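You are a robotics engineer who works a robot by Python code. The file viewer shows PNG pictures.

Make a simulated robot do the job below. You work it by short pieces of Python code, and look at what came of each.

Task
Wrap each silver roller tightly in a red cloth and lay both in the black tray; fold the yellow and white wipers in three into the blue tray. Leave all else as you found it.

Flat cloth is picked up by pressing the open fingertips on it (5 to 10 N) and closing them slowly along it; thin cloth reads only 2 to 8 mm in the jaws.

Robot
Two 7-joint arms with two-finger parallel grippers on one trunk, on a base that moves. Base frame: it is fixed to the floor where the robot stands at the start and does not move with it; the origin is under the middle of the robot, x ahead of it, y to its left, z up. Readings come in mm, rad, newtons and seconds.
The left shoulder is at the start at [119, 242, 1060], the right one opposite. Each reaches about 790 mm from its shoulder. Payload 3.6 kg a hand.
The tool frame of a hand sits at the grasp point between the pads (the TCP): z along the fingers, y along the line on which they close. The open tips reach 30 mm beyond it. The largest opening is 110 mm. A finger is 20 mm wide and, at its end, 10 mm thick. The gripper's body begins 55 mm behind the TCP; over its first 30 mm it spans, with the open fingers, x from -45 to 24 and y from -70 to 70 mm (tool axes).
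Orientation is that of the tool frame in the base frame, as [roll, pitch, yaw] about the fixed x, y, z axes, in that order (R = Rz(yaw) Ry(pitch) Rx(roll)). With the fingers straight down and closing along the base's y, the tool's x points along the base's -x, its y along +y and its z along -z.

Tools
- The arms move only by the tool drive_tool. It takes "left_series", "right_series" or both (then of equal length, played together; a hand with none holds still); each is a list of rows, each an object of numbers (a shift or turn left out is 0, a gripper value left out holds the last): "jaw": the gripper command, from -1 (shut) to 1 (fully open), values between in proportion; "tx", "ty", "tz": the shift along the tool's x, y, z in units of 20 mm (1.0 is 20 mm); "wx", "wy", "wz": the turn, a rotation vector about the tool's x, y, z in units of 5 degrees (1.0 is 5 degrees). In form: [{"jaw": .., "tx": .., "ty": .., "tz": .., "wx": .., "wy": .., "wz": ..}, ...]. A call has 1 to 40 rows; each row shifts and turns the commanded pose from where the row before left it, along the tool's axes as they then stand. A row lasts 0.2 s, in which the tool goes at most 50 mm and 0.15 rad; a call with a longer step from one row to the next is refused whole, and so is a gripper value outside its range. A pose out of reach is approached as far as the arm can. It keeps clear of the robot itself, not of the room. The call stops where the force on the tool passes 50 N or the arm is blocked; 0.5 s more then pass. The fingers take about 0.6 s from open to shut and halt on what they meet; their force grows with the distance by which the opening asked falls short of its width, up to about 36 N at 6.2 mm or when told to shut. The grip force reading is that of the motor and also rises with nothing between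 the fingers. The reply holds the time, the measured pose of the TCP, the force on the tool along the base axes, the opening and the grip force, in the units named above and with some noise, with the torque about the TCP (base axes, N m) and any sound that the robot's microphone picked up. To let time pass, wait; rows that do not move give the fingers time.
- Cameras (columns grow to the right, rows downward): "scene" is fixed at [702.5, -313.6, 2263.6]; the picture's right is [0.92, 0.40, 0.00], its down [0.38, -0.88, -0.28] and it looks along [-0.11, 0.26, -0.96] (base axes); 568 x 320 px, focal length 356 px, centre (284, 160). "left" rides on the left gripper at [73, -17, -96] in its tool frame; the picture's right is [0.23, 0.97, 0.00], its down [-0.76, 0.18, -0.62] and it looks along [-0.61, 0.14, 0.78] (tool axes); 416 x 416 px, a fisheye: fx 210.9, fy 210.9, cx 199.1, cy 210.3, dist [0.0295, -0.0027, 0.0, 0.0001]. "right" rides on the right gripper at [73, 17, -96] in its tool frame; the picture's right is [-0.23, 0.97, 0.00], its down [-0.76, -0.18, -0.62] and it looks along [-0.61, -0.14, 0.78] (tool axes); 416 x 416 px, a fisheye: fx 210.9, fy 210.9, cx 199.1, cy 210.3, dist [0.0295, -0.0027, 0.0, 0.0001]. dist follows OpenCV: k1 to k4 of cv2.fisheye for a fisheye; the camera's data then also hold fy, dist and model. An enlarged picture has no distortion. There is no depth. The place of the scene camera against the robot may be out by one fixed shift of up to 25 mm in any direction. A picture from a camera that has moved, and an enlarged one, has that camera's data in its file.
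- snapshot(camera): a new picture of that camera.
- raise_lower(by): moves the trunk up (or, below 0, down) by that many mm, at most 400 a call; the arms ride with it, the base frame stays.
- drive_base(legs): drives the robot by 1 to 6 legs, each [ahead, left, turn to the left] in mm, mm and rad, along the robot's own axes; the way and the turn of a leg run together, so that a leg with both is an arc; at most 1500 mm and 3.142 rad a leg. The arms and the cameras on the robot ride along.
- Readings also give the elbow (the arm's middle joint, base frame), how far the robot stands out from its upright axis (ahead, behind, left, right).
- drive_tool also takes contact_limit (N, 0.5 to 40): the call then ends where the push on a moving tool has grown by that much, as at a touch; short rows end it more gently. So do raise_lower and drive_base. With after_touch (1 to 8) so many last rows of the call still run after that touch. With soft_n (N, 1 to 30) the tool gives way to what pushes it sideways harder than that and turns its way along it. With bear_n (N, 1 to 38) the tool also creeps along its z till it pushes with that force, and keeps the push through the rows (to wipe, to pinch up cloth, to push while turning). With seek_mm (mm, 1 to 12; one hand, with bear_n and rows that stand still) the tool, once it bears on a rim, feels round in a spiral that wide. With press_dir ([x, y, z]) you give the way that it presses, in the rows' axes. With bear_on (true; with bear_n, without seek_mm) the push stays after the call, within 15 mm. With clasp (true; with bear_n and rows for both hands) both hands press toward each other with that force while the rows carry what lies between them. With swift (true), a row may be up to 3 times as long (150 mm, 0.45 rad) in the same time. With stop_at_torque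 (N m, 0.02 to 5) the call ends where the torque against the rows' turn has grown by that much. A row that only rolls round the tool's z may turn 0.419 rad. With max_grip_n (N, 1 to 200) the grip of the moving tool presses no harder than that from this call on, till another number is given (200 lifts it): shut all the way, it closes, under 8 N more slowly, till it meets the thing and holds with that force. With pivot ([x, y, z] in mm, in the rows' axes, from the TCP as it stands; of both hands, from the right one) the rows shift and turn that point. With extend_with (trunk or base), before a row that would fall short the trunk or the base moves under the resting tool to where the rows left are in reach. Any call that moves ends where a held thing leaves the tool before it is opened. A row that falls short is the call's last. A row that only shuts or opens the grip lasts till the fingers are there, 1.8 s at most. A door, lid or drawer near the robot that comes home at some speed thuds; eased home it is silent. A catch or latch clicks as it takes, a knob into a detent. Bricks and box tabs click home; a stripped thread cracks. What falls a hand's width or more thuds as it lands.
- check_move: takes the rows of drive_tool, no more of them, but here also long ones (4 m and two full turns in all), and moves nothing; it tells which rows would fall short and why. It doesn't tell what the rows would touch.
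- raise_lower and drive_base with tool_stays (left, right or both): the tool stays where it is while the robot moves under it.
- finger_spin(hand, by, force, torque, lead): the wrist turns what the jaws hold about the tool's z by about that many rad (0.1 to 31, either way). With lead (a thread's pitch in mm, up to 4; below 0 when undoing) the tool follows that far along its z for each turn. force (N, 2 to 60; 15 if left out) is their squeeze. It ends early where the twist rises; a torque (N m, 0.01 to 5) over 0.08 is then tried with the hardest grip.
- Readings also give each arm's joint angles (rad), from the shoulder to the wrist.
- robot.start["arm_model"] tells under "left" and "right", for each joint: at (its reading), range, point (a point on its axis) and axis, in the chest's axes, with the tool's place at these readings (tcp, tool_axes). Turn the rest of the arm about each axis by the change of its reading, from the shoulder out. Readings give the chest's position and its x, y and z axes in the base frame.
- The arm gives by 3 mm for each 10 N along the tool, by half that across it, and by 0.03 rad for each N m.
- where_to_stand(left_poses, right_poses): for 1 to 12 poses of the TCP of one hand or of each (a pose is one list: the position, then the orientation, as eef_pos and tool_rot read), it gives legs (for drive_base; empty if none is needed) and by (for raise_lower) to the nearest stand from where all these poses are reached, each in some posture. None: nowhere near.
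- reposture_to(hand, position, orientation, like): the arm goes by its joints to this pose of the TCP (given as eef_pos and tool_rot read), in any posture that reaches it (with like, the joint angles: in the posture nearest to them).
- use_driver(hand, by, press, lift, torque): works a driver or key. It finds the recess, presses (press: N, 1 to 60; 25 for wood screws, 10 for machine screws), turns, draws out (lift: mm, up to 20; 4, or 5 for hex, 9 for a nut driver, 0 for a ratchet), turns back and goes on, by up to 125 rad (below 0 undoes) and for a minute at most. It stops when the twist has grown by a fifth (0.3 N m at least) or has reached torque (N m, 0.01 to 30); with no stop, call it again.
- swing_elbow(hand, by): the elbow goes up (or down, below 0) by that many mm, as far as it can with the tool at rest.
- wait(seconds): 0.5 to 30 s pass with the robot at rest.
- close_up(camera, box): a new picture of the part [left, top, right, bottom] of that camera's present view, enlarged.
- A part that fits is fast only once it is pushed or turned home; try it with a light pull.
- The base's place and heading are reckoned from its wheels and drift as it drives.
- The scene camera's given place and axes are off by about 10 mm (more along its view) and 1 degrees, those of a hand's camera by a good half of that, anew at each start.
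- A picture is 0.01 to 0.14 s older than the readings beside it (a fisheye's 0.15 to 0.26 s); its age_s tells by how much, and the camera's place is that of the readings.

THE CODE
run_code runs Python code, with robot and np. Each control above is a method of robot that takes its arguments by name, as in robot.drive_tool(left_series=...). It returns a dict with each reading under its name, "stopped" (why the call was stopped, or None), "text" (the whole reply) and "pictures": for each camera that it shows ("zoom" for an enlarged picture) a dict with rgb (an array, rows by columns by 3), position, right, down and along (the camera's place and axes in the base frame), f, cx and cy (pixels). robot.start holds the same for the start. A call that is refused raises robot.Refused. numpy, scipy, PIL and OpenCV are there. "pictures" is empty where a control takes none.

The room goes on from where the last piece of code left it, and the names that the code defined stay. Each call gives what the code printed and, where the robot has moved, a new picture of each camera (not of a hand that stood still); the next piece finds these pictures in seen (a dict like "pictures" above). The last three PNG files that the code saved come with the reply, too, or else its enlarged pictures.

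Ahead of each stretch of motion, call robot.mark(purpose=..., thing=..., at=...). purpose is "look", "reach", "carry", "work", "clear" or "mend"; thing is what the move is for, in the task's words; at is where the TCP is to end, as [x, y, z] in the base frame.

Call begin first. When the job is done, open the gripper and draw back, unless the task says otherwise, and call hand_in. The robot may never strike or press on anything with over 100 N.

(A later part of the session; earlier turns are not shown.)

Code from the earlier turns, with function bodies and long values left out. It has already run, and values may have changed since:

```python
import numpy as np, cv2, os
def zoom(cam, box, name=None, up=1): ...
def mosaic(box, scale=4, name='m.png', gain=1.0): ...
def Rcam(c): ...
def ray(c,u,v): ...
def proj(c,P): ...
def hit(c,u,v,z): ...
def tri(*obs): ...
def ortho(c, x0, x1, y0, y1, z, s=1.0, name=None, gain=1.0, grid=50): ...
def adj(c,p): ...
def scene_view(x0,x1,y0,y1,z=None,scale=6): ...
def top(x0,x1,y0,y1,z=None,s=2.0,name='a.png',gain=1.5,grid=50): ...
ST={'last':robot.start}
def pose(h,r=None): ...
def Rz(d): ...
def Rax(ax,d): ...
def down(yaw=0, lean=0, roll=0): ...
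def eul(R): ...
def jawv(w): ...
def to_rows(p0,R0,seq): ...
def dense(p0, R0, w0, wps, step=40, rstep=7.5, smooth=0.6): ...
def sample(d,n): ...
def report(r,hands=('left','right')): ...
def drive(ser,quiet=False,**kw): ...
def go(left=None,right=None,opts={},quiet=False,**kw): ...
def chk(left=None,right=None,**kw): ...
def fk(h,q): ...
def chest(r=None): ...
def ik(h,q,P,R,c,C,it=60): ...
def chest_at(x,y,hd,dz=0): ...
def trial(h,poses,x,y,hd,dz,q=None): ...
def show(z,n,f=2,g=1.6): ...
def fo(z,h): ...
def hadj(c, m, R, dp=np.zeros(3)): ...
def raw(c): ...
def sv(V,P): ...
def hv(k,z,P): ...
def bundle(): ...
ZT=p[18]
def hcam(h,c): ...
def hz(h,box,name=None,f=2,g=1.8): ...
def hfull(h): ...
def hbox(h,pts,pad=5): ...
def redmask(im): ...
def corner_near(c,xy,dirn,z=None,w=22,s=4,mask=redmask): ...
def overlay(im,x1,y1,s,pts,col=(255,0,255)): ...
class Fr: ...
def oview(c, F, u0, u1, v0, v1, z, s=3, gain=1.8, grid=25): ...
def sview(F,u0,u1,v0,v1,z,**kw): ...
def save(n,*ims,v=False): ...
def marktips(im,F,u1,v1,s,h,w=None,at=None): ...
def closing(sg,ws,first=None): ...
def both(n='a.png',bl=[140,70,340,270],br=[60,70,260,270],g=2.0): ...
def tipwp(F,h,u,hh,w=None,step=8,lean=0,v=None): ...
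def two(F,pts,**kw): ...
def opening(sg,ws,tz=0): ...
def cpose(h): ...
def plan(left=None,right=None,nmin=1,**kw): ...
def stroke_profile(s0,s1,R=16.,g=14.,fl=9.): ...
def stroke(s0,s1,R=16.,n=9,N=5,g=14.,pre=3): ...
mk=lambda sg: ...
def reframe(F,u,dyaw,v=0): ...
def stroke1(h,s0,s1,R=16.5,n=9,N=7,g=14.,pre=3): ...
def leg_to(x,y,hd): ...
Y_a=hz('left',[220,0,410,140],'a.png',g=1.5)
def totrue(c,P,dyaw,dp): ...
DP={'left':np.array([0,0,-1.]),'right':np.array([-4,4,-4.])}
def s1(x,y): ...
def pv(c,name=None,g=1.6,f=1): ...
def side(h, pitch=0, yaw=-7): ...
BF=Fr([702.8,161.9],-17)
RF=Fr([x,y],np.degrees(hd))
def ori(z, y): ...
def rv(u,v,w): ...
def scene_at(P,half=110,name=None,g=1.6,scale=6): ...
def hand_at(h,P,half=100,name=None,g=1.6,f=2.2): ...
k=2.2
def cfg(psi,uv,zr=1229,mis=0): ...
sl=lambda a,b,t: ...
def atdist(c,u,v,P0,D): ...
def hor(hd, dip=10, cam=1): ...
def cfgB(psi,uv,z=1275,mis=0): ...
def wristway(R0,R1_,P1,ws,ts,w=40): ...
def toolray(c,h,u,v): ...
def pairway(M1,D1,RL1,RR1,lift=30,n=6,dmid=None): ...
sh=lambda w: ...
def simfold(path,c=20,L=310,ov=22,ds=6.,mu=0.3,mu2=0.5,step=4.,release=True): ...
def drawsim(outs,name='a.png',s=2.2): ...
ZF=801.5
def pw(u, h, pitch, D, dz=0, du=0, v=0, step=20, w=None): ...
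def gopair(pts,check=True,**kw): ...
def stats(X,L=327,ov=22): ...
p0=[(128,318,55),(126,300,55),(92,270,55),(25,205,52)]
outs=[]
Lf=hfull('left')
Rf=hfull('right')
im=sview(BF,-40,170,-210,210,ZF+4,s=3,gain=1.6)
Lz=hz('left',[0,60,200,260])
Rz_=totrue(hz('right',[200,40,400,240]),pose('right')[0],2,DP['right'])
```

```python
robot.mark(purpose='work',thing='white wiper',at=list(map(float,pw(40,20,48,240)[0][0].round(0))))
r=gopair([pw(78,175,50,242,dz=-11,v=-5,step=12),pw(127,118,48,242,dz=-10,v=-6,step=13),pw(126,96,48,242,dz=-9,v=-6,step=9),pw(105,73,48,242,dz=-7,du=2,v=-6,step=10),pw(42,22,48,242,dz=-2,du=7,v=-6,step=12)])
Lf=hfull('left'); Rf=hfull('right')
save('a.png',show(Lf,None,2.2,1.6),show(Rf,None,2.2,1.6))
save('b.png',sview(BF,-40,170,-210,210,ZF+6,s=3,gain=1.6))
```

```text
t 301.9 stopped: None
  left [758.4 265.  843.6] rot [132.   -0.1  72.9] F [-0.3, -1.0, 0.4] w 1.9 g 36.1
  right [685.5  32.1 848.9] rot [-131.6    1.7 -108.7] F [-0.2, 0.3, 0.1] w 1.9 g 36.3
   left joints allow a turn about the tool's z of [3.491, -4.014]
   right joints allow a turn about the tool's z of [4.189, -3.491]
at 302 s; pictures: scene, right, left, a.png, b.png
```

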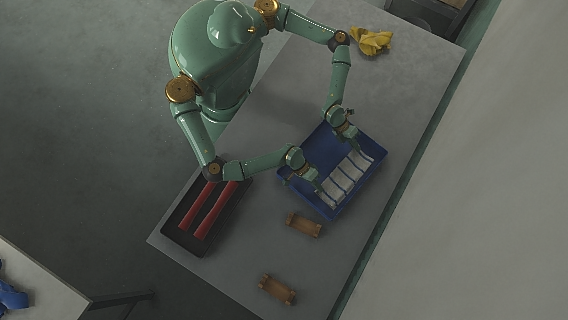

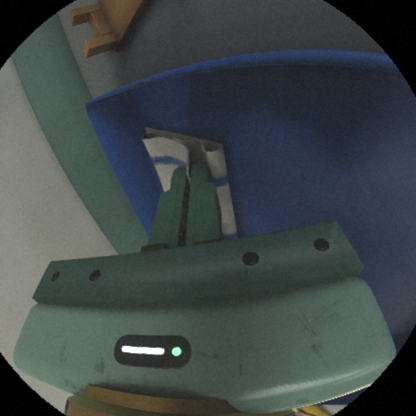

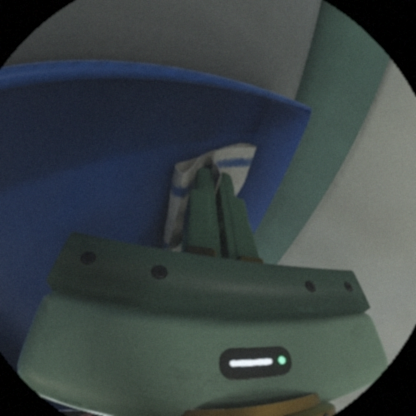

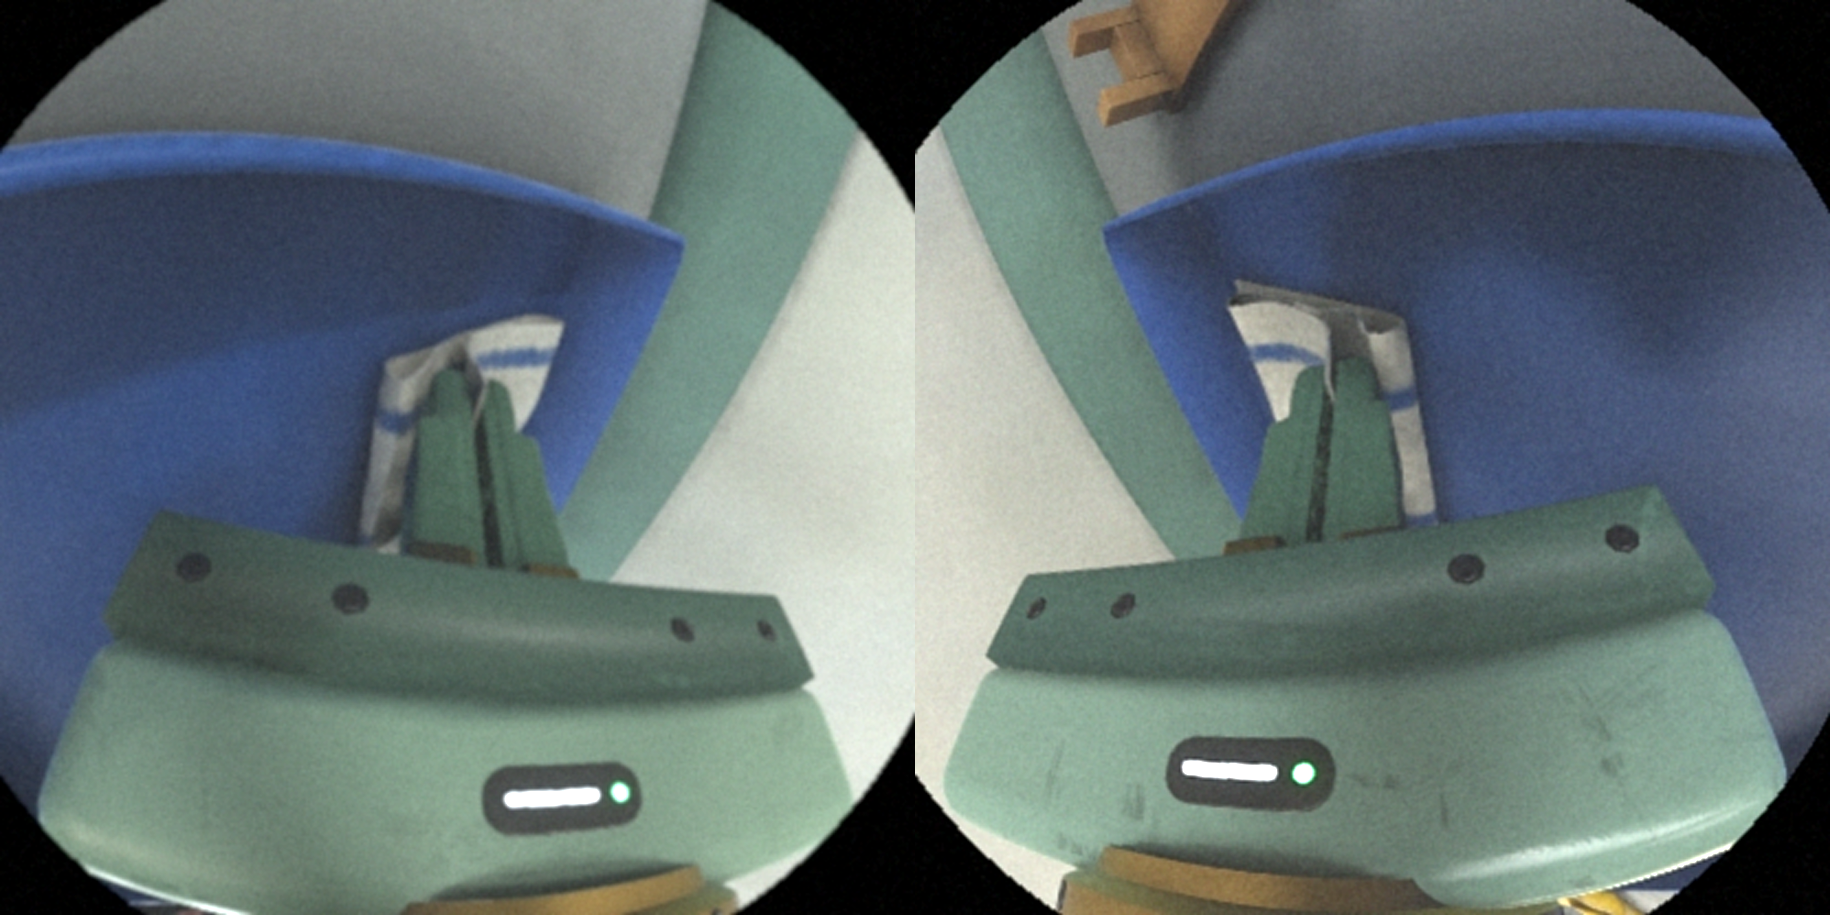

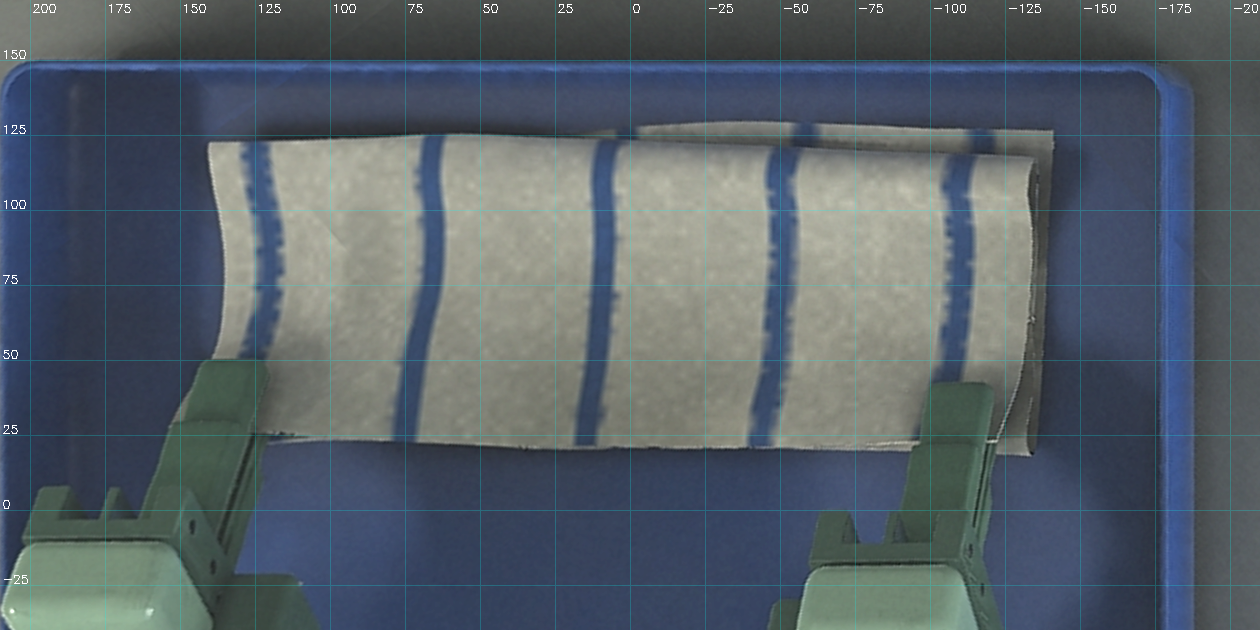

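```python
robot.mark(purpose='clear',thing='white wiper',at=list(map(float,pw(-40,130,40,260)[0][0].round(0))))
drive({'left_series':[dict(jaw=jawv(16),ty=6/20),dict()],'right_series':[dict(jaw=jawv(16),ty=-6/20),dict()]},quiet=True)
print(BF.inv(pose('left')[0]+30*pose('left')[1][:,2]),BF.inv(pose('right')[0]+30*pose('right')[1][:,2]))
r=gopair([pw(8,33,48,242,dz=-2,du=7,v=-6,step=12),pw(-15,65,46,246,v=-6,step=25),pw(-45,140,42,270,v=-6,step=35)],smooth=0.4)
save('a.png',sview(BF,-40,170,-210,210,ZF+6,s=3,gain=1.6))
SY=scene_at([640,820,830],150,'b.png')
```

```text
[ 49.88 114.57 827.6 ] [  48.33 -128.47  834.17]
t 304.6 stopped: None
  left [677.5 303.9 965. ] rot [138.1   0.1  73.1] F [-0.1, -0.9, 0.5] w 16.0 g 0.0
  right [602.6  41.4 968.3] rot [-138.     1.1 -108.6] F [0.2, -0.1, -0.4] w 16.0 g 0.1
   left joints allow a turn about the tool's z of [3.316, -2.618]
   right joints allow a turn about the tool's z of [2.793, -3.142]
at 305 s; pictures: scene, right, left, a.png, b.png
```

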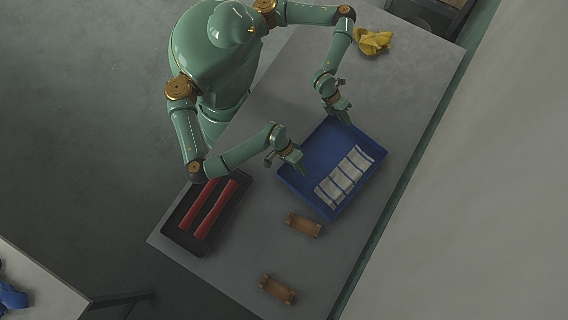

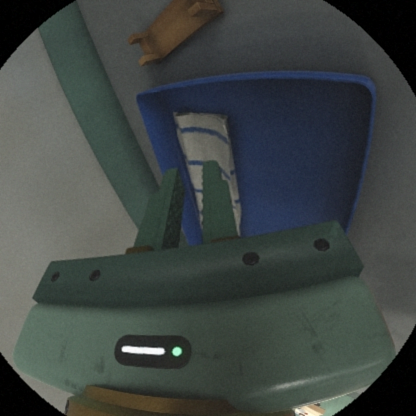

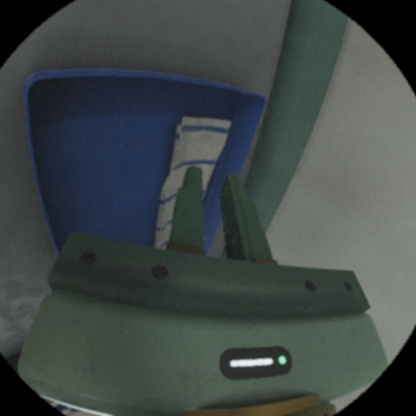

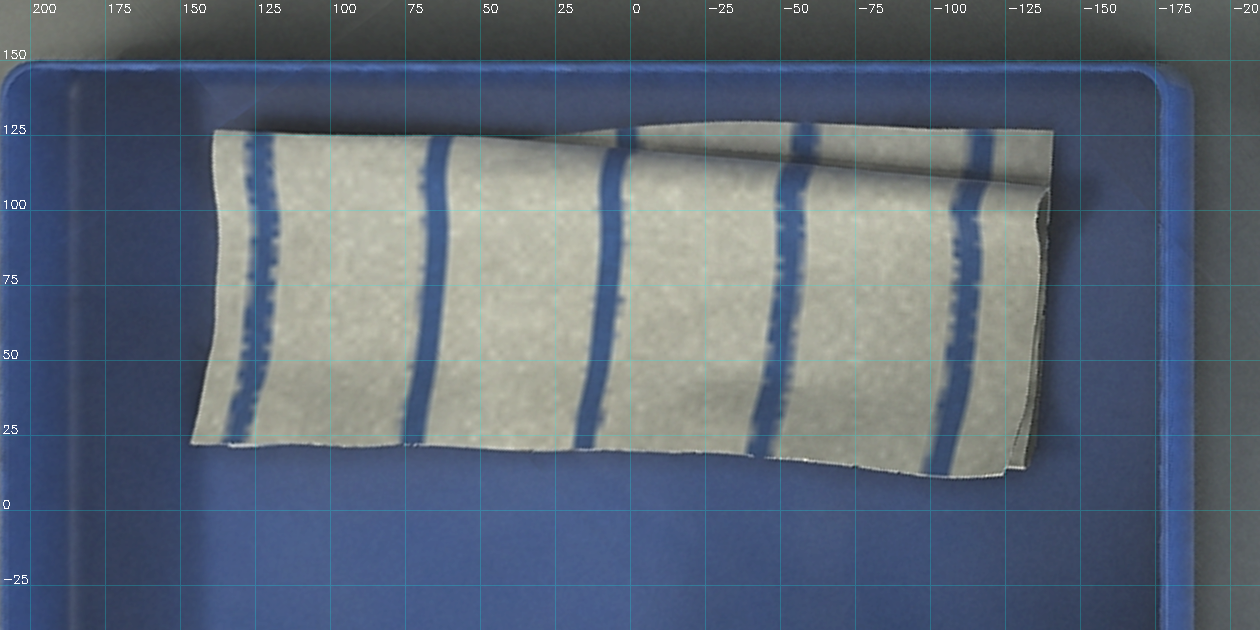

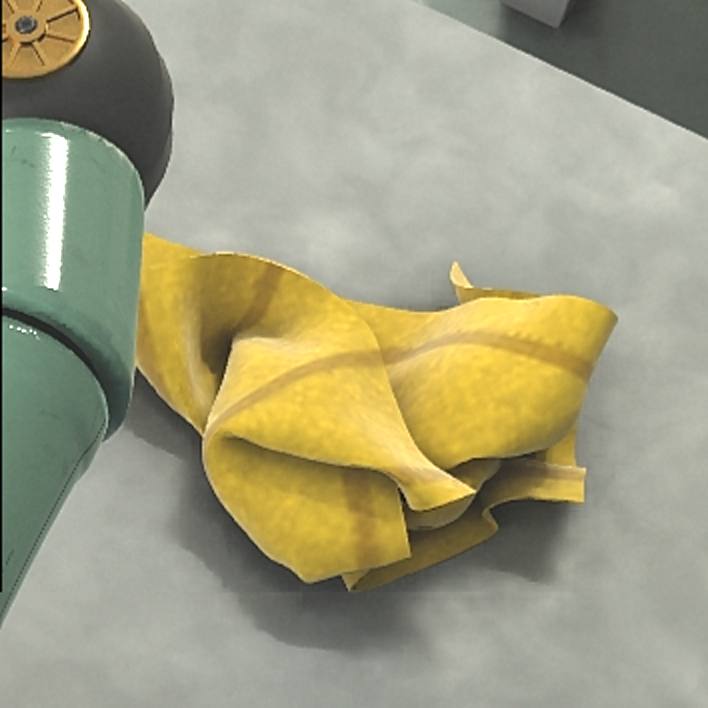

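```python
Lz=hand_at('left',BF(70,125,806),85); Rz_=hand_at('right',BF(70,-130,806),85)
save('a.png',show(Lz,None,2.2,1.8),show(Rz_,None,2.2,1.8))
show(Y_a,'b.png',2.2,1.5)
print(Y_a['position'])
```

```text
[ 497.43  779.46 1064.1 ]
at 305 s; pictures: a.png, b.png
```

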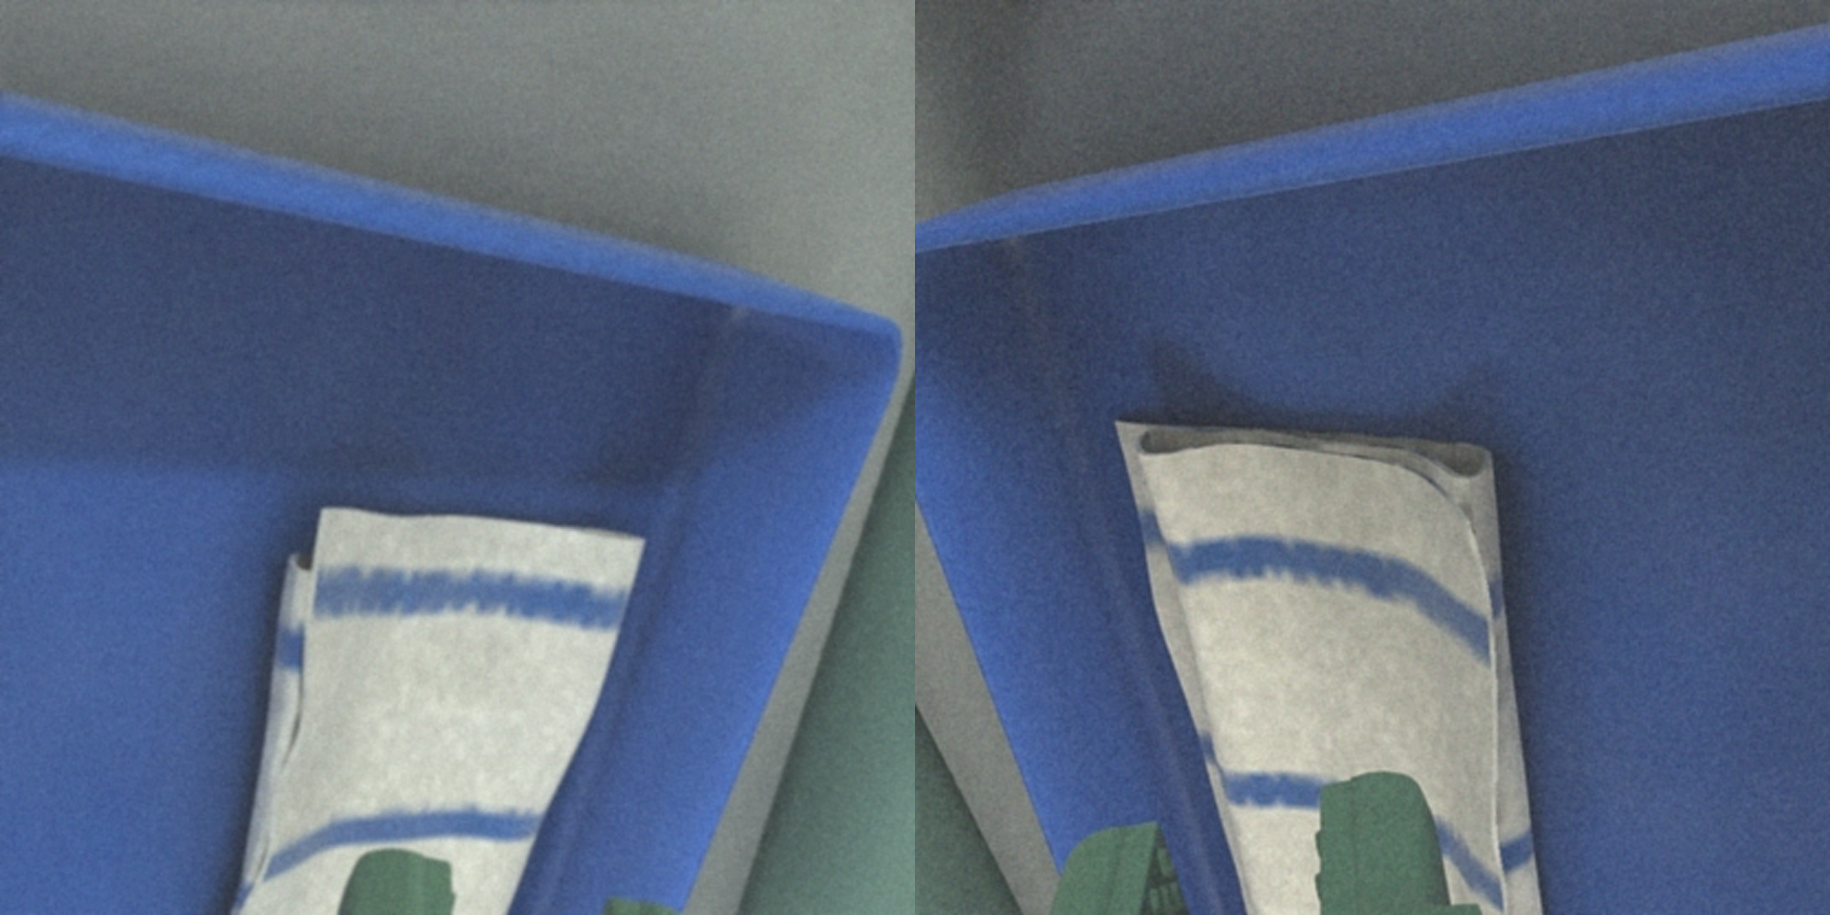

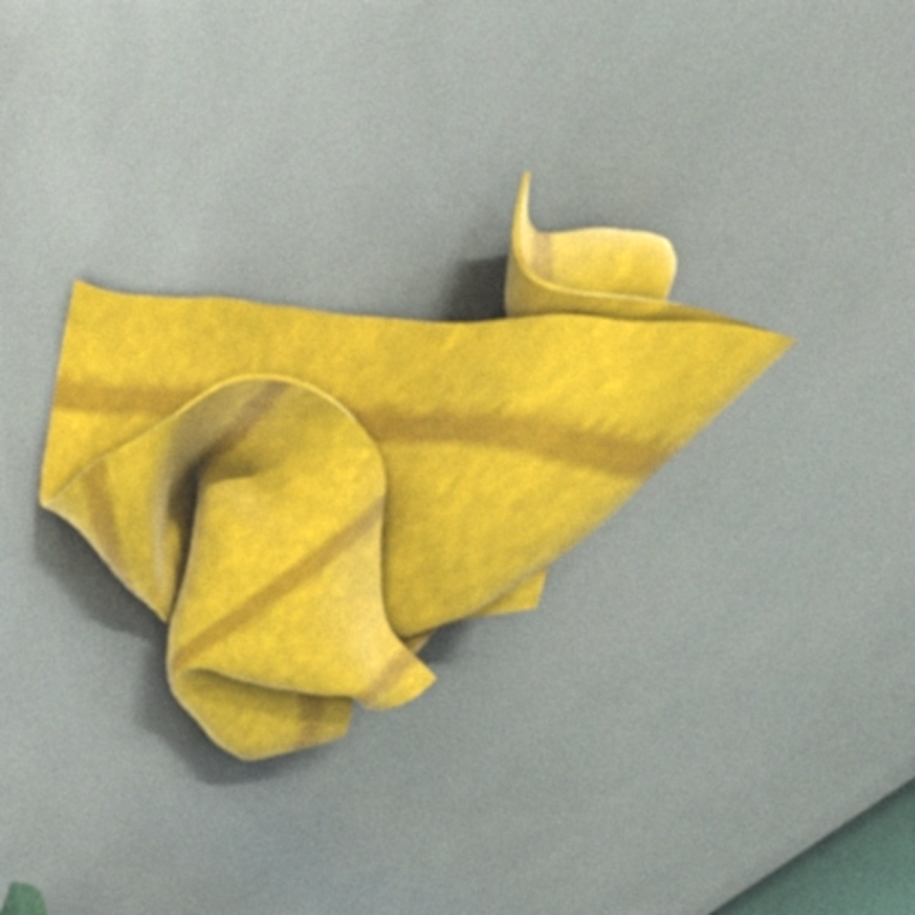

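```python
print(SY['rgb'].shape)
for nm,a,b in [('E',(527,173),(456,261)),('D',(437,678),(476,490)),('F',(537,608),(584,501)),('tipfold',(795,342),(617,317)),('s3edge',(383,505),(384,356)),('s2edge',(285,385),(277,266)),('crease',(178,668),(208,432)),('x',(347,738),(410,557))]:
    P,e=tri((Y_a,a[0]/k,a[1]/k),(SY,b[0]/2,b[1]/2)); print(nm,P.round(0),RF.inv(P).round(0),e)
print('C',hit(Y_a,76/k,281/k,ZT+3).round(0),hit(Y_a,42/k,497/k,ZT+3).round(0),hit(Y_a,300/k,305/k,ZT+3).round(0))
Lz=hand_at('left',[640,820,830],160,'a.png')
```

```text
(354, 354, 3)
E [661. 899. 803.] [439. 685. 803.] [0.3, 0.3]
D [703. 774. 837.] [517. 578. 837.] [0.7, 0.7]
F [744. 802. 818.] [547. 616. 818.] [0.7, 0.7]
tipfold [728. 859. 852.] [515. 667. 852.] [0.1, 0.1]
s3edge [650. 823. 829.] [451. 609. 829.] [1.0, 1.0]
s2edge [598. 845. 830.] [395. 615. 830.] [0.1, 0.1]
crease [599. 767. 823.] [419. 540. 823.] [1.2, 1.2]
x [691. 746. 824.] [513. 547. 824.] [0.1, 0.1]
C [528. 868. 801.] [528. 816. 801.] [606. 870. 801.]
Traceback (most recent call last):
  File "code124", line 5, in <module>
    Lz=hand_at('left',[640,820,830],160,'a.png')
  File "code81", line 16, in hand_at
    return hz(h,box,name,f,g)
  File "code16", line 5, in hz
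    z=hcam(h,zoom(h,box))
             ~~~~^^^^^^^
  File "code2", line 3, in zoom
    r=robot.close_up(camera=cam, box=[float(b) for b in box]); z=r['pictures']['zoom']
Refused: -187.086634559958 is not a number from 0 to 416
at 305 s; pictures: none, as the robot has not moved
```

```python
Ry=side('left',0,0)
lw=[(np.array([610,600,990.]),sl(pose('left')[1],Ry,.55),30),(np.array([555,855,935.]),Ry,34)]
r=chk(left=lw+[(np.array([555,855,830.]),Ry,34)])
if 'every row' in r['text']:
    robot.mark(purpose='reach',thing='yellow wiper',at=[555,855,830])
    go(left=lw,smooth=1.2)
    Y_b=hand_at('left',[620,840,820],150,'a.png',g=1.4)
    SY=scene_at([640,820,830],150,'b.png')
    print(ST['last']['left_elbow'],ST['last']['left_joint angles'])
```

```text
17 rows: every row is in reach
t 308.1 stopped: None
  left [553.8 855.2 933.7] rot [179.8   0.2  90.2] F [0.3, -0.2, 0.5] w 33.0 g 0.0
   left joints allow a turn about the tool's z of [2.793, -3.665]
[276.0, 877.9, 1040.1] [2.251, 1.812, -1.669, 1.707, 2.414, -2.381, -0.483]
at 308 s; pictures: scene, left, a.png, b.png
```

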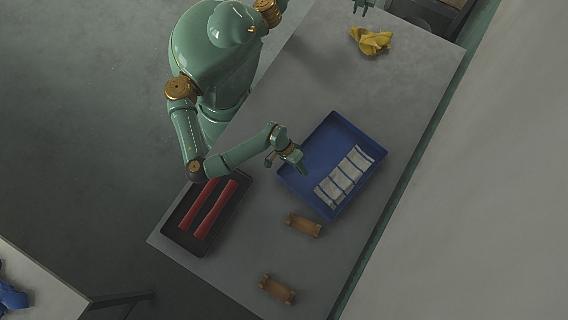

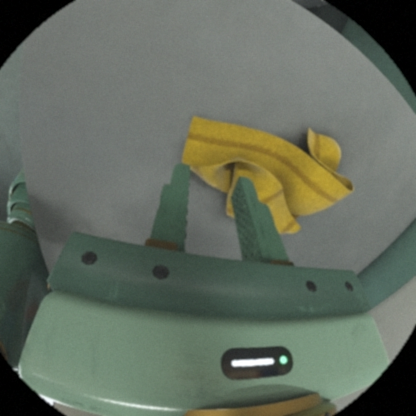

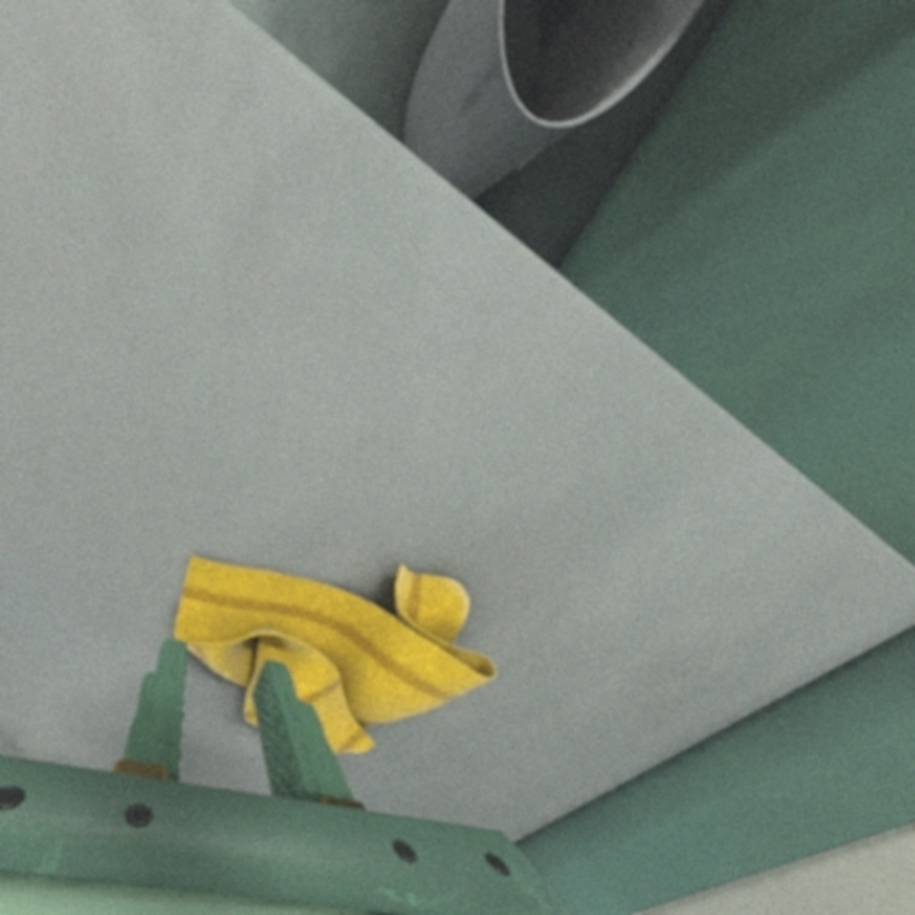

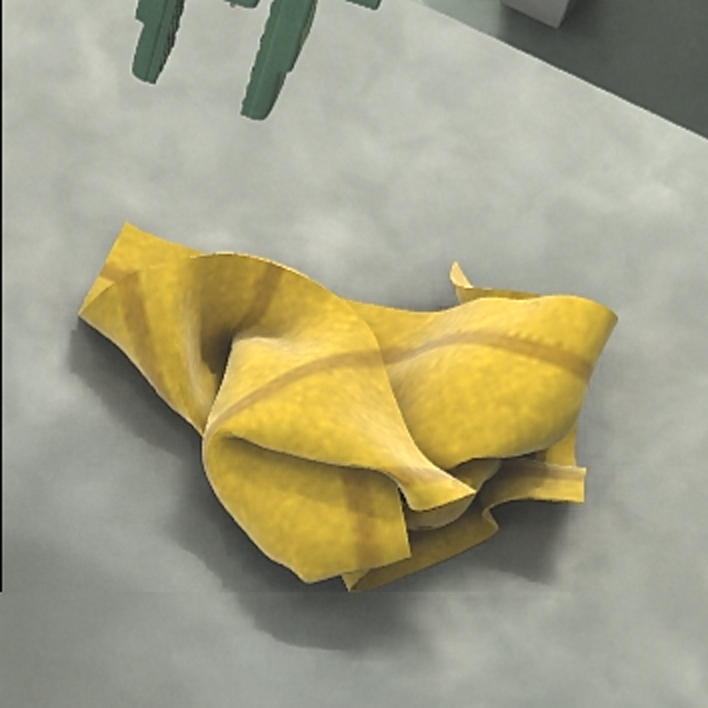

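```python
Y_b=hz('left',[170,75,370,275],'a.png',2.2,1.4)
Y_c=hz('left',[280,100,370,190],'b.png',2.2,1.4)
print(Y_b['position'])
```

```text
[ 525.42  926.6  1028.32]
at 308 s; pictures: a.png, b.png
```

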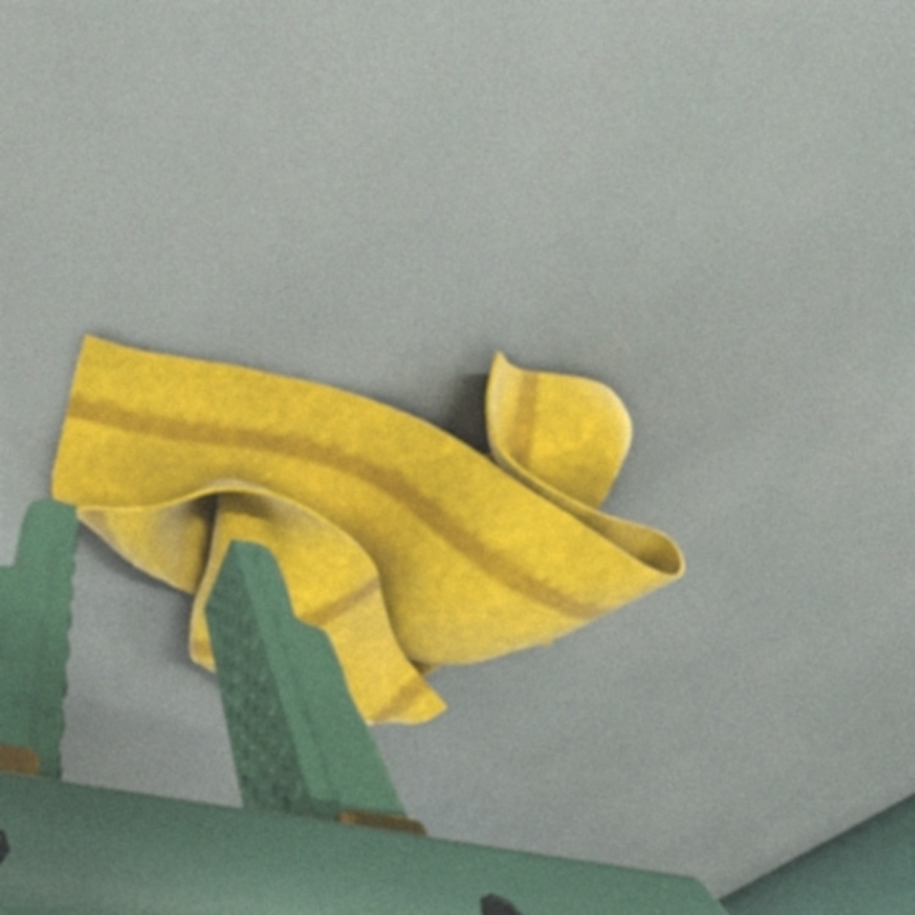

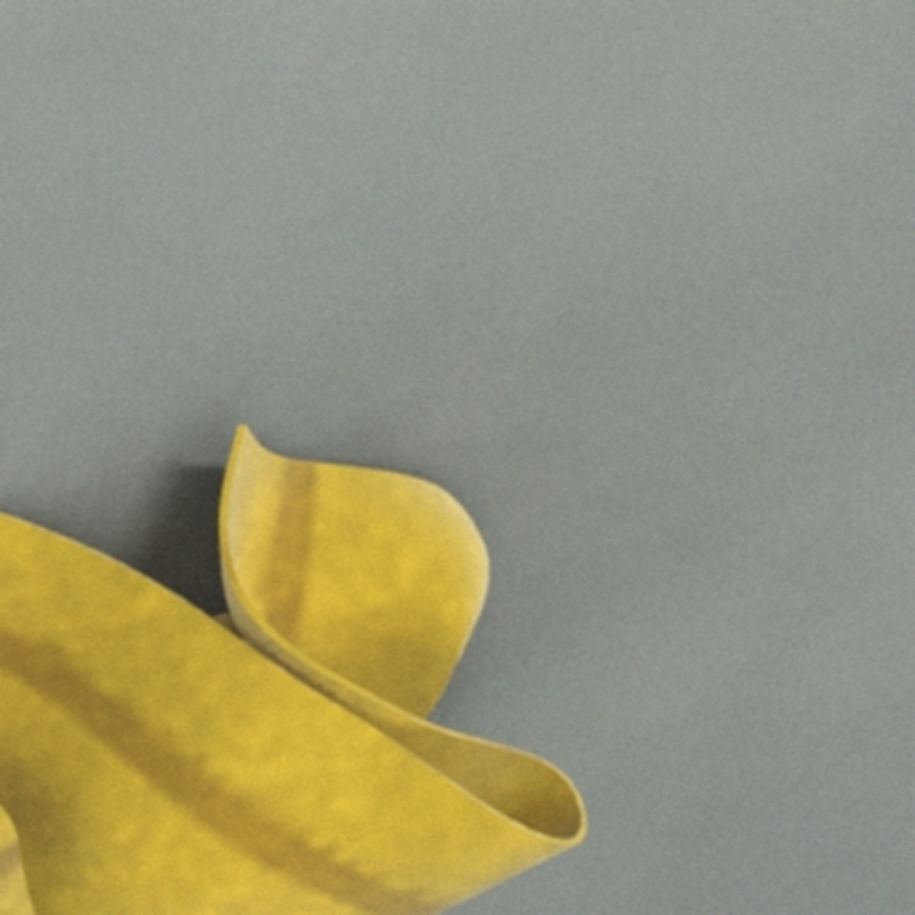

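```python
print('C',hit(Y_b,87/k,335/k,ZT+2).round(1),hit(Y_a,76/k,281/k,ZT+2).round(1),hit(SY,127/2,222/2,ZT+2).round(1))
for nm,a,b,c in [('C',(76,281),(87,335),(127,222)),('E',(527,173),(499,352),(456,261)),('D',(437,678),(446,708),(476,490)),('tip',(795,342),(683,570),(617,317)),('s3',(383,505),(378,586),(384,356))]:
    P,e=tri((Y_a,a[0]/k,a[1]/k),(Y_b,b[0]/k,b[1]/k)); P2,e2=tri((SY,c[0]/2,c[1]/2),(Y_b,b[0]/k,b[1]/k)); print(nm,P.round(0),e,P2.round(0),e2)
for nm,a,b in [('E stripe end',(540,235),(531,374)),('far',(672,240),(615,392))]:
    P,e=tri((Y_a,a[0]/k,a[1]/k),(Y_b,b[0]/k,b[1]/k)); print(nm,P.round(0),e)
ea=[(521,200),(515,230),(513,255),(522,275),(540,286),(570,292),(620,297),(670,302)]
for b in [(490,385),(488,420),(497,450),(520,470),(560,495),(600,513)]:
    res=[(tri((Y_a,u/k,v/k),(Y_b,b[0]/k,b[1]/k)),(u,v)) for u,v in ea]
    q=min(res,key=lambda r:r[0][1][0]); print(b,q[0][0].round(0),q[0][1],q[1])
```

```text
C [532.5 871.4 800.3] [528.  868.2 800.3] [533.5 864.5 800.3]
C [531. 870. 794.] [2.0, 2.0] [533. 870. 794.] [0.0, 0.0]
E [661. 898. 805.] [1.3, 1.3] [662. 898. 805.] [0.6, 0.6]
D [706. 774. 834.] [0.4, 0.4] [704. 776. 836.] [0.2, 0.2]
tip [729. 860. 852.] [0.4, 0.4] [728. 860. 852.] [0.6, 0.6]
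s3 [649. 822. 832.] [1.5, 1.5] [651. 822. 832.] [0.0, 0.0]
E stripe end [682. 893. 795.] [1.6, 1.6]
far [718. 894. 797.] [3.1, 3.1]
(490, 385) [664. 888. 806.] [0.6, 0.6] (515, 230)
(488, 420) [669. 879. 811.] [0.7, 0.7] (522, 275)
(497, 450) [670. 873. 822.] [0.0, 0.0] (540, 286)
(520, 470) [676. 871. 828.] [0.6, 0.6] (570, 292)
(560, 495) [686. 869. 836.] [1.4, 1.4] (620, 297)
(600, 513) [698. 868. 840.] [1.7, 1.7] (670, 302)
at 308 s; pictures: none, as the robot has not moved
```

```python
print(hit(Y_b,53/k,485/k,ZT+2).round(1),hit(Y_b,200/k,360/k,ZT+2).round(1))
Rv=side('left',0,0)@np.eye(3)
robot.mark(purpose='reach',thing='yellow wiper',at=[553,857,831])
go(left=[(np.array([553,857,850.]),Rv,29,30),(np.array([553,857,835.]),Rv,29,8)],quiet=True)
z=hz('left',[130,90,290,250],'a.png',2.2,1.4)
P,Rm=pose('left'); print(P,ST['last']['left_ft_force'],ST['last']['left_gripper_width'])
im=oview(z,Fr([0,0],0),500,620,800,920,ZT+2,6,1.4,grid=10)
marktips(im,Fr([0,0],0),620,920,6,'left'); save('b.png',im)
```

```text
[531.3 817.6 800.3] [570.5 872.5 800.3]
[553.1 857.2 835.6] [0.0, 0.1, 0.5] 29.8
at 310 s; pictures: scene, left, a.png, b.png
```

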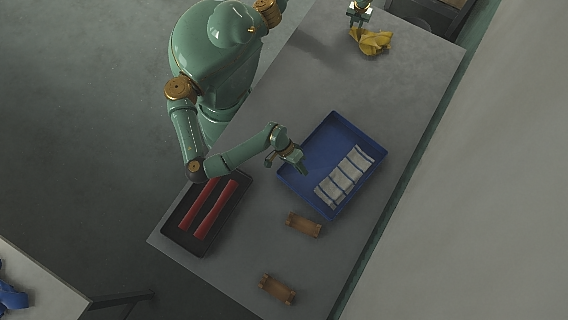

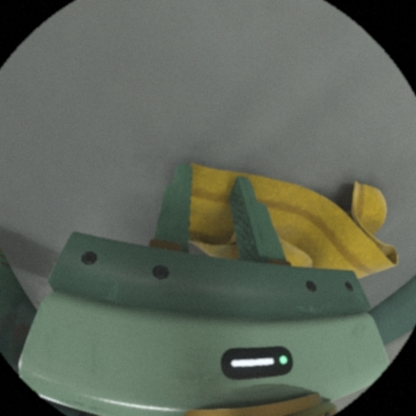

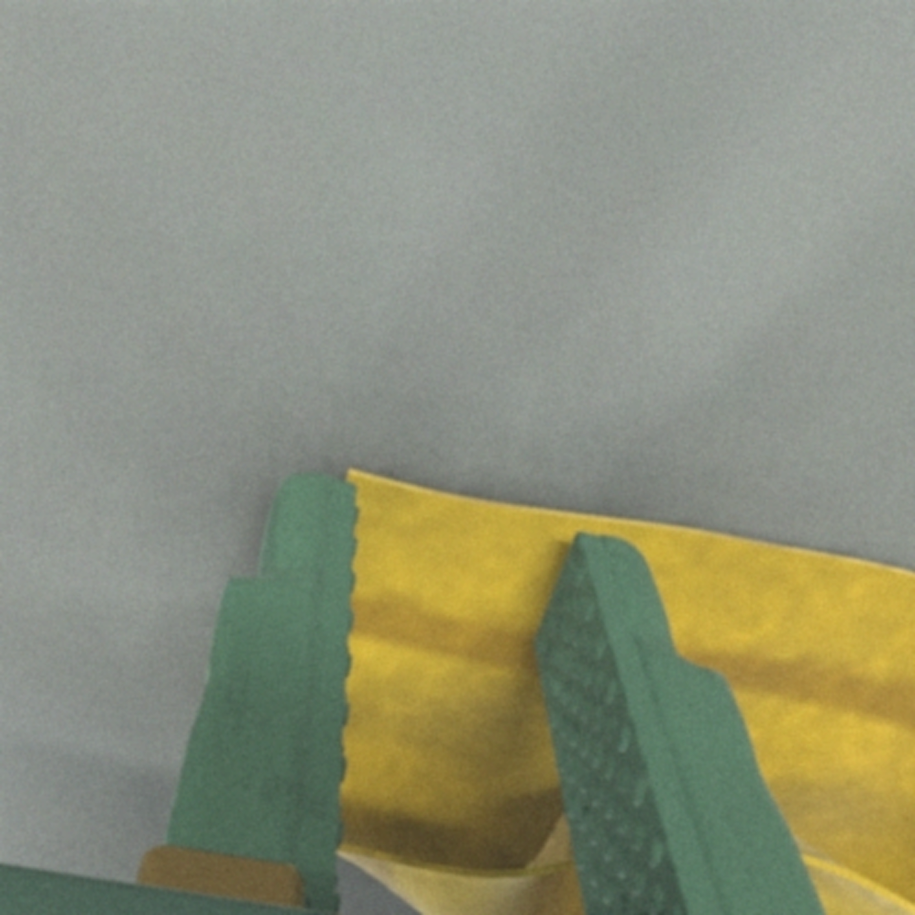

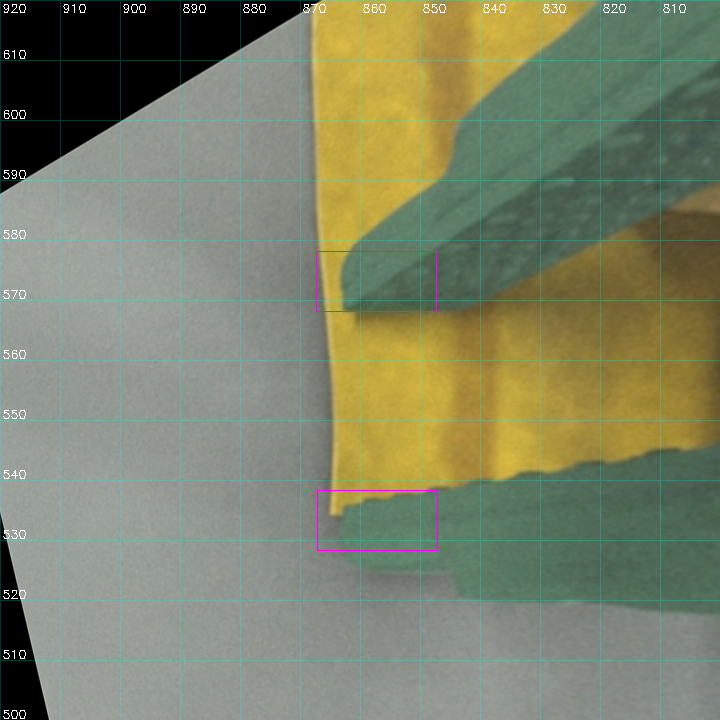

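```python
go(left=[(np.array([558,853.5,833.]),Rv,None,6)],quiet=True)
robot.mark(purpose='work',thing='yellow wiper',at=[570,853,830])
r=drive({'left_series':closing(1,[29,24,19,14])},bear_n=7)
z=hz('left',[130,90,290,250],'a.png',2.2,1.4)
```

```text
t 312.3 stopped: None
  left [570.5 853.  831.9] rot [-180.    -0.5   89.7] F [-1.6, 0.2, 6.9] w 1.9 g 2.1
   left_mean force [-1.57, 0.36, 7.27]
   right_mean force [-0.24, 0.23, -0.06]
   left joints allow a turn about the tool's z of [2.269, -3.84]
at 312 s; pictures: scene, left, a.png
```

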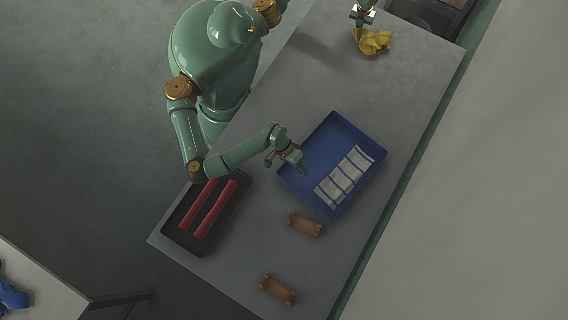

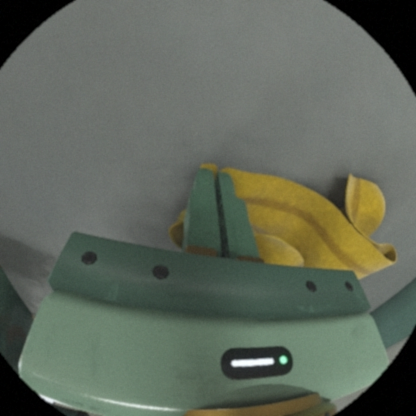

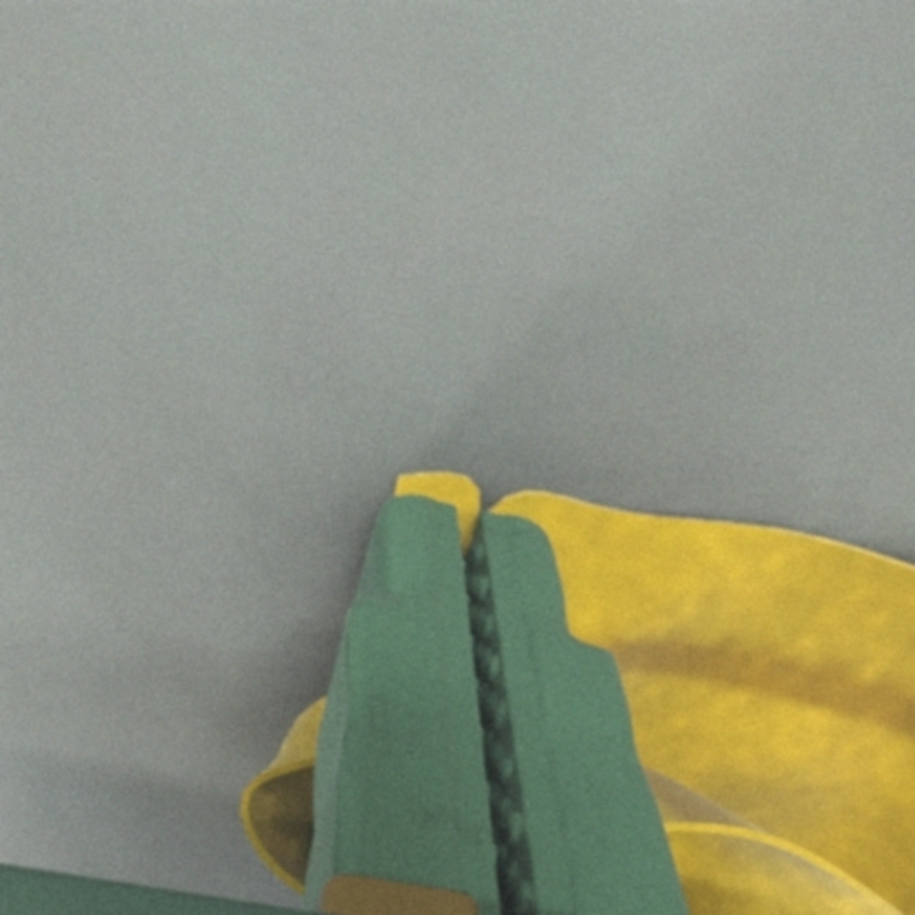

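```python
Pl,Rl_=cpose('left'); Pr,Rr=pose('right')
RL2=hor(35,5,1); RRv=hor(45,8,-1)
lw=[(np.array([570,845,900.]),Rl_,None,20),(np.array([570,790,1080.]),sl(Rl_,RL2,.25),None,35),(np.array([610,590,1260.]),sl(Rl_,RL2,.65),None,35),(RF(650,130,1290),RL2,None,30)]
rw=[(RF(600,-150,1030),sl(Rr,RRv,.5),30),(RF(545,-110,1075),RRv,44)]
r=chk(left=lw,right=rw,smooth=1.0)
if 'every row' in r['text']:
    robot.mark(purpose='carry',thing='yellow wiper',at=list(map(float,RF(650,130,1290).round(0))))
    go(left=lw,right=rw,smooth=1.0)
    Lf=hfull('left'); Rf=hfull('right')
    save('a.png',show(Lf,None,2.2,1.6),show(Rf,None,2.2,1.6))
    S=scene_at(RF(650,130,1120),220,'b.png')
```

```text
27 rows: left hand would fall short: row 22, 23, 24, 25, 26, 27 (row 22: joint 2, 6 at its end (1 is at the shoulder); short by 8.0 mm and 0.017 rad; another posture of the arm reaches the last pose; with extend_with the robot looks for a place from which the rows are in reach)
at 312 s; pictures: scene
```

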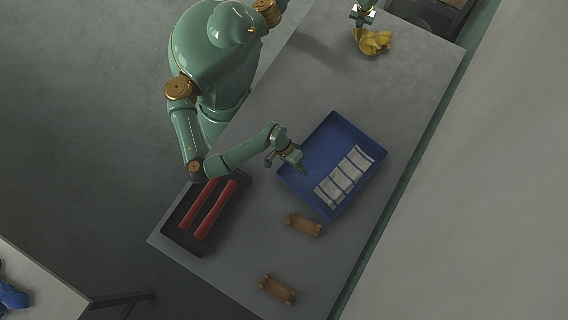

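```python
Rs35=side('left',40,RF.yaw); Rs2=side('left',50,RF.yaw)
cands={
'a':[(np.array([570,845,900.]),Rl_,None,20),(np.array([570,760,1080.]),sl(Rl_,Rs35,.6),None,35),(RF(520,300,1260),Rs35,None,35),(RF(640,100,1290),hor(25,5,1),None,30)],
'b':[(np.array([570,845,900.]),Rl_,None,20),(np.array([570,760,1080.]),Rs35,None,35),(RF(560,330,1260),sl(Rs2,hor(10,5,1),.4),None,35),(RF(640,100,1290),hor(25,5,1),None,30)],
'c':[(np.array([570,845,900.]),Rl_,None,20),(np.array([570,790,1080.]),sl(Rl_,hor(15,5,1),.3),None,35),(RF(540,350,1260),sl(Rl_,hor(15,5,1),.75),None,35),(RF(640,100,1290),hor(15,5,1),None,30)]}
for n,w in cands.items():
    print(n); chk(left=w,right=rw,smooth=1.0)
```

```text
a
31 rows: every row is in reach
b
27 rows: every row is in reach
c
27 rows: every row is in reach
at 312 s; pictures: scene
```

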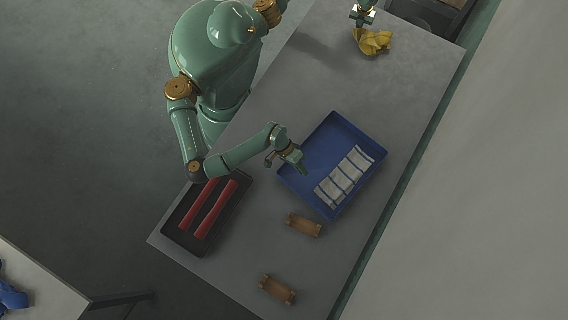

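```python
robot.mark(purpose='carry',thing='yellow wiper',at=list(map(float,RF(640,100,1290).round(0))))
go(left=cands['b'],right=rw,smooth=1.0)
Lf=hfull('left'); Rf=hfull('right')
save('a.png',show(Lf,None,2.2,1.6),show(Rf,None,2.2,1.6))
S=scene_at(RF(650,100,1120),220,'b.png'); print(ST['last']['left_joint angles'])
```

```text
t 313.2 stopped: stopped in row 3 (left hand): the held thing left the tool; the commanded pose is now the measured one
  left [570.3 846.3 879.9] rot [-180.    -0.4   89.8] F [-0.1, 0.0, 0.3] w 0.0 g 27.9
  right [596.9  44.5 979.9] rot [-138.6    8.9 -108.9] F [-0.1, 0.1, -0.1] w 18.9 g 0.0
   left joints allow a turn about the tool's z of [2.443, -3.665]
   right joints allow a turn about the tool's z of [2.793, -3.142]
   stopped in row 3 (left hand) the held thing left the tool; the commanded pose is now the measured one
[2.258, 1.791, -1.857, 1.696, 2.204, -2.091, -0.651]
at 313 s; pictures: scene, right, left, a.png, b.png
```

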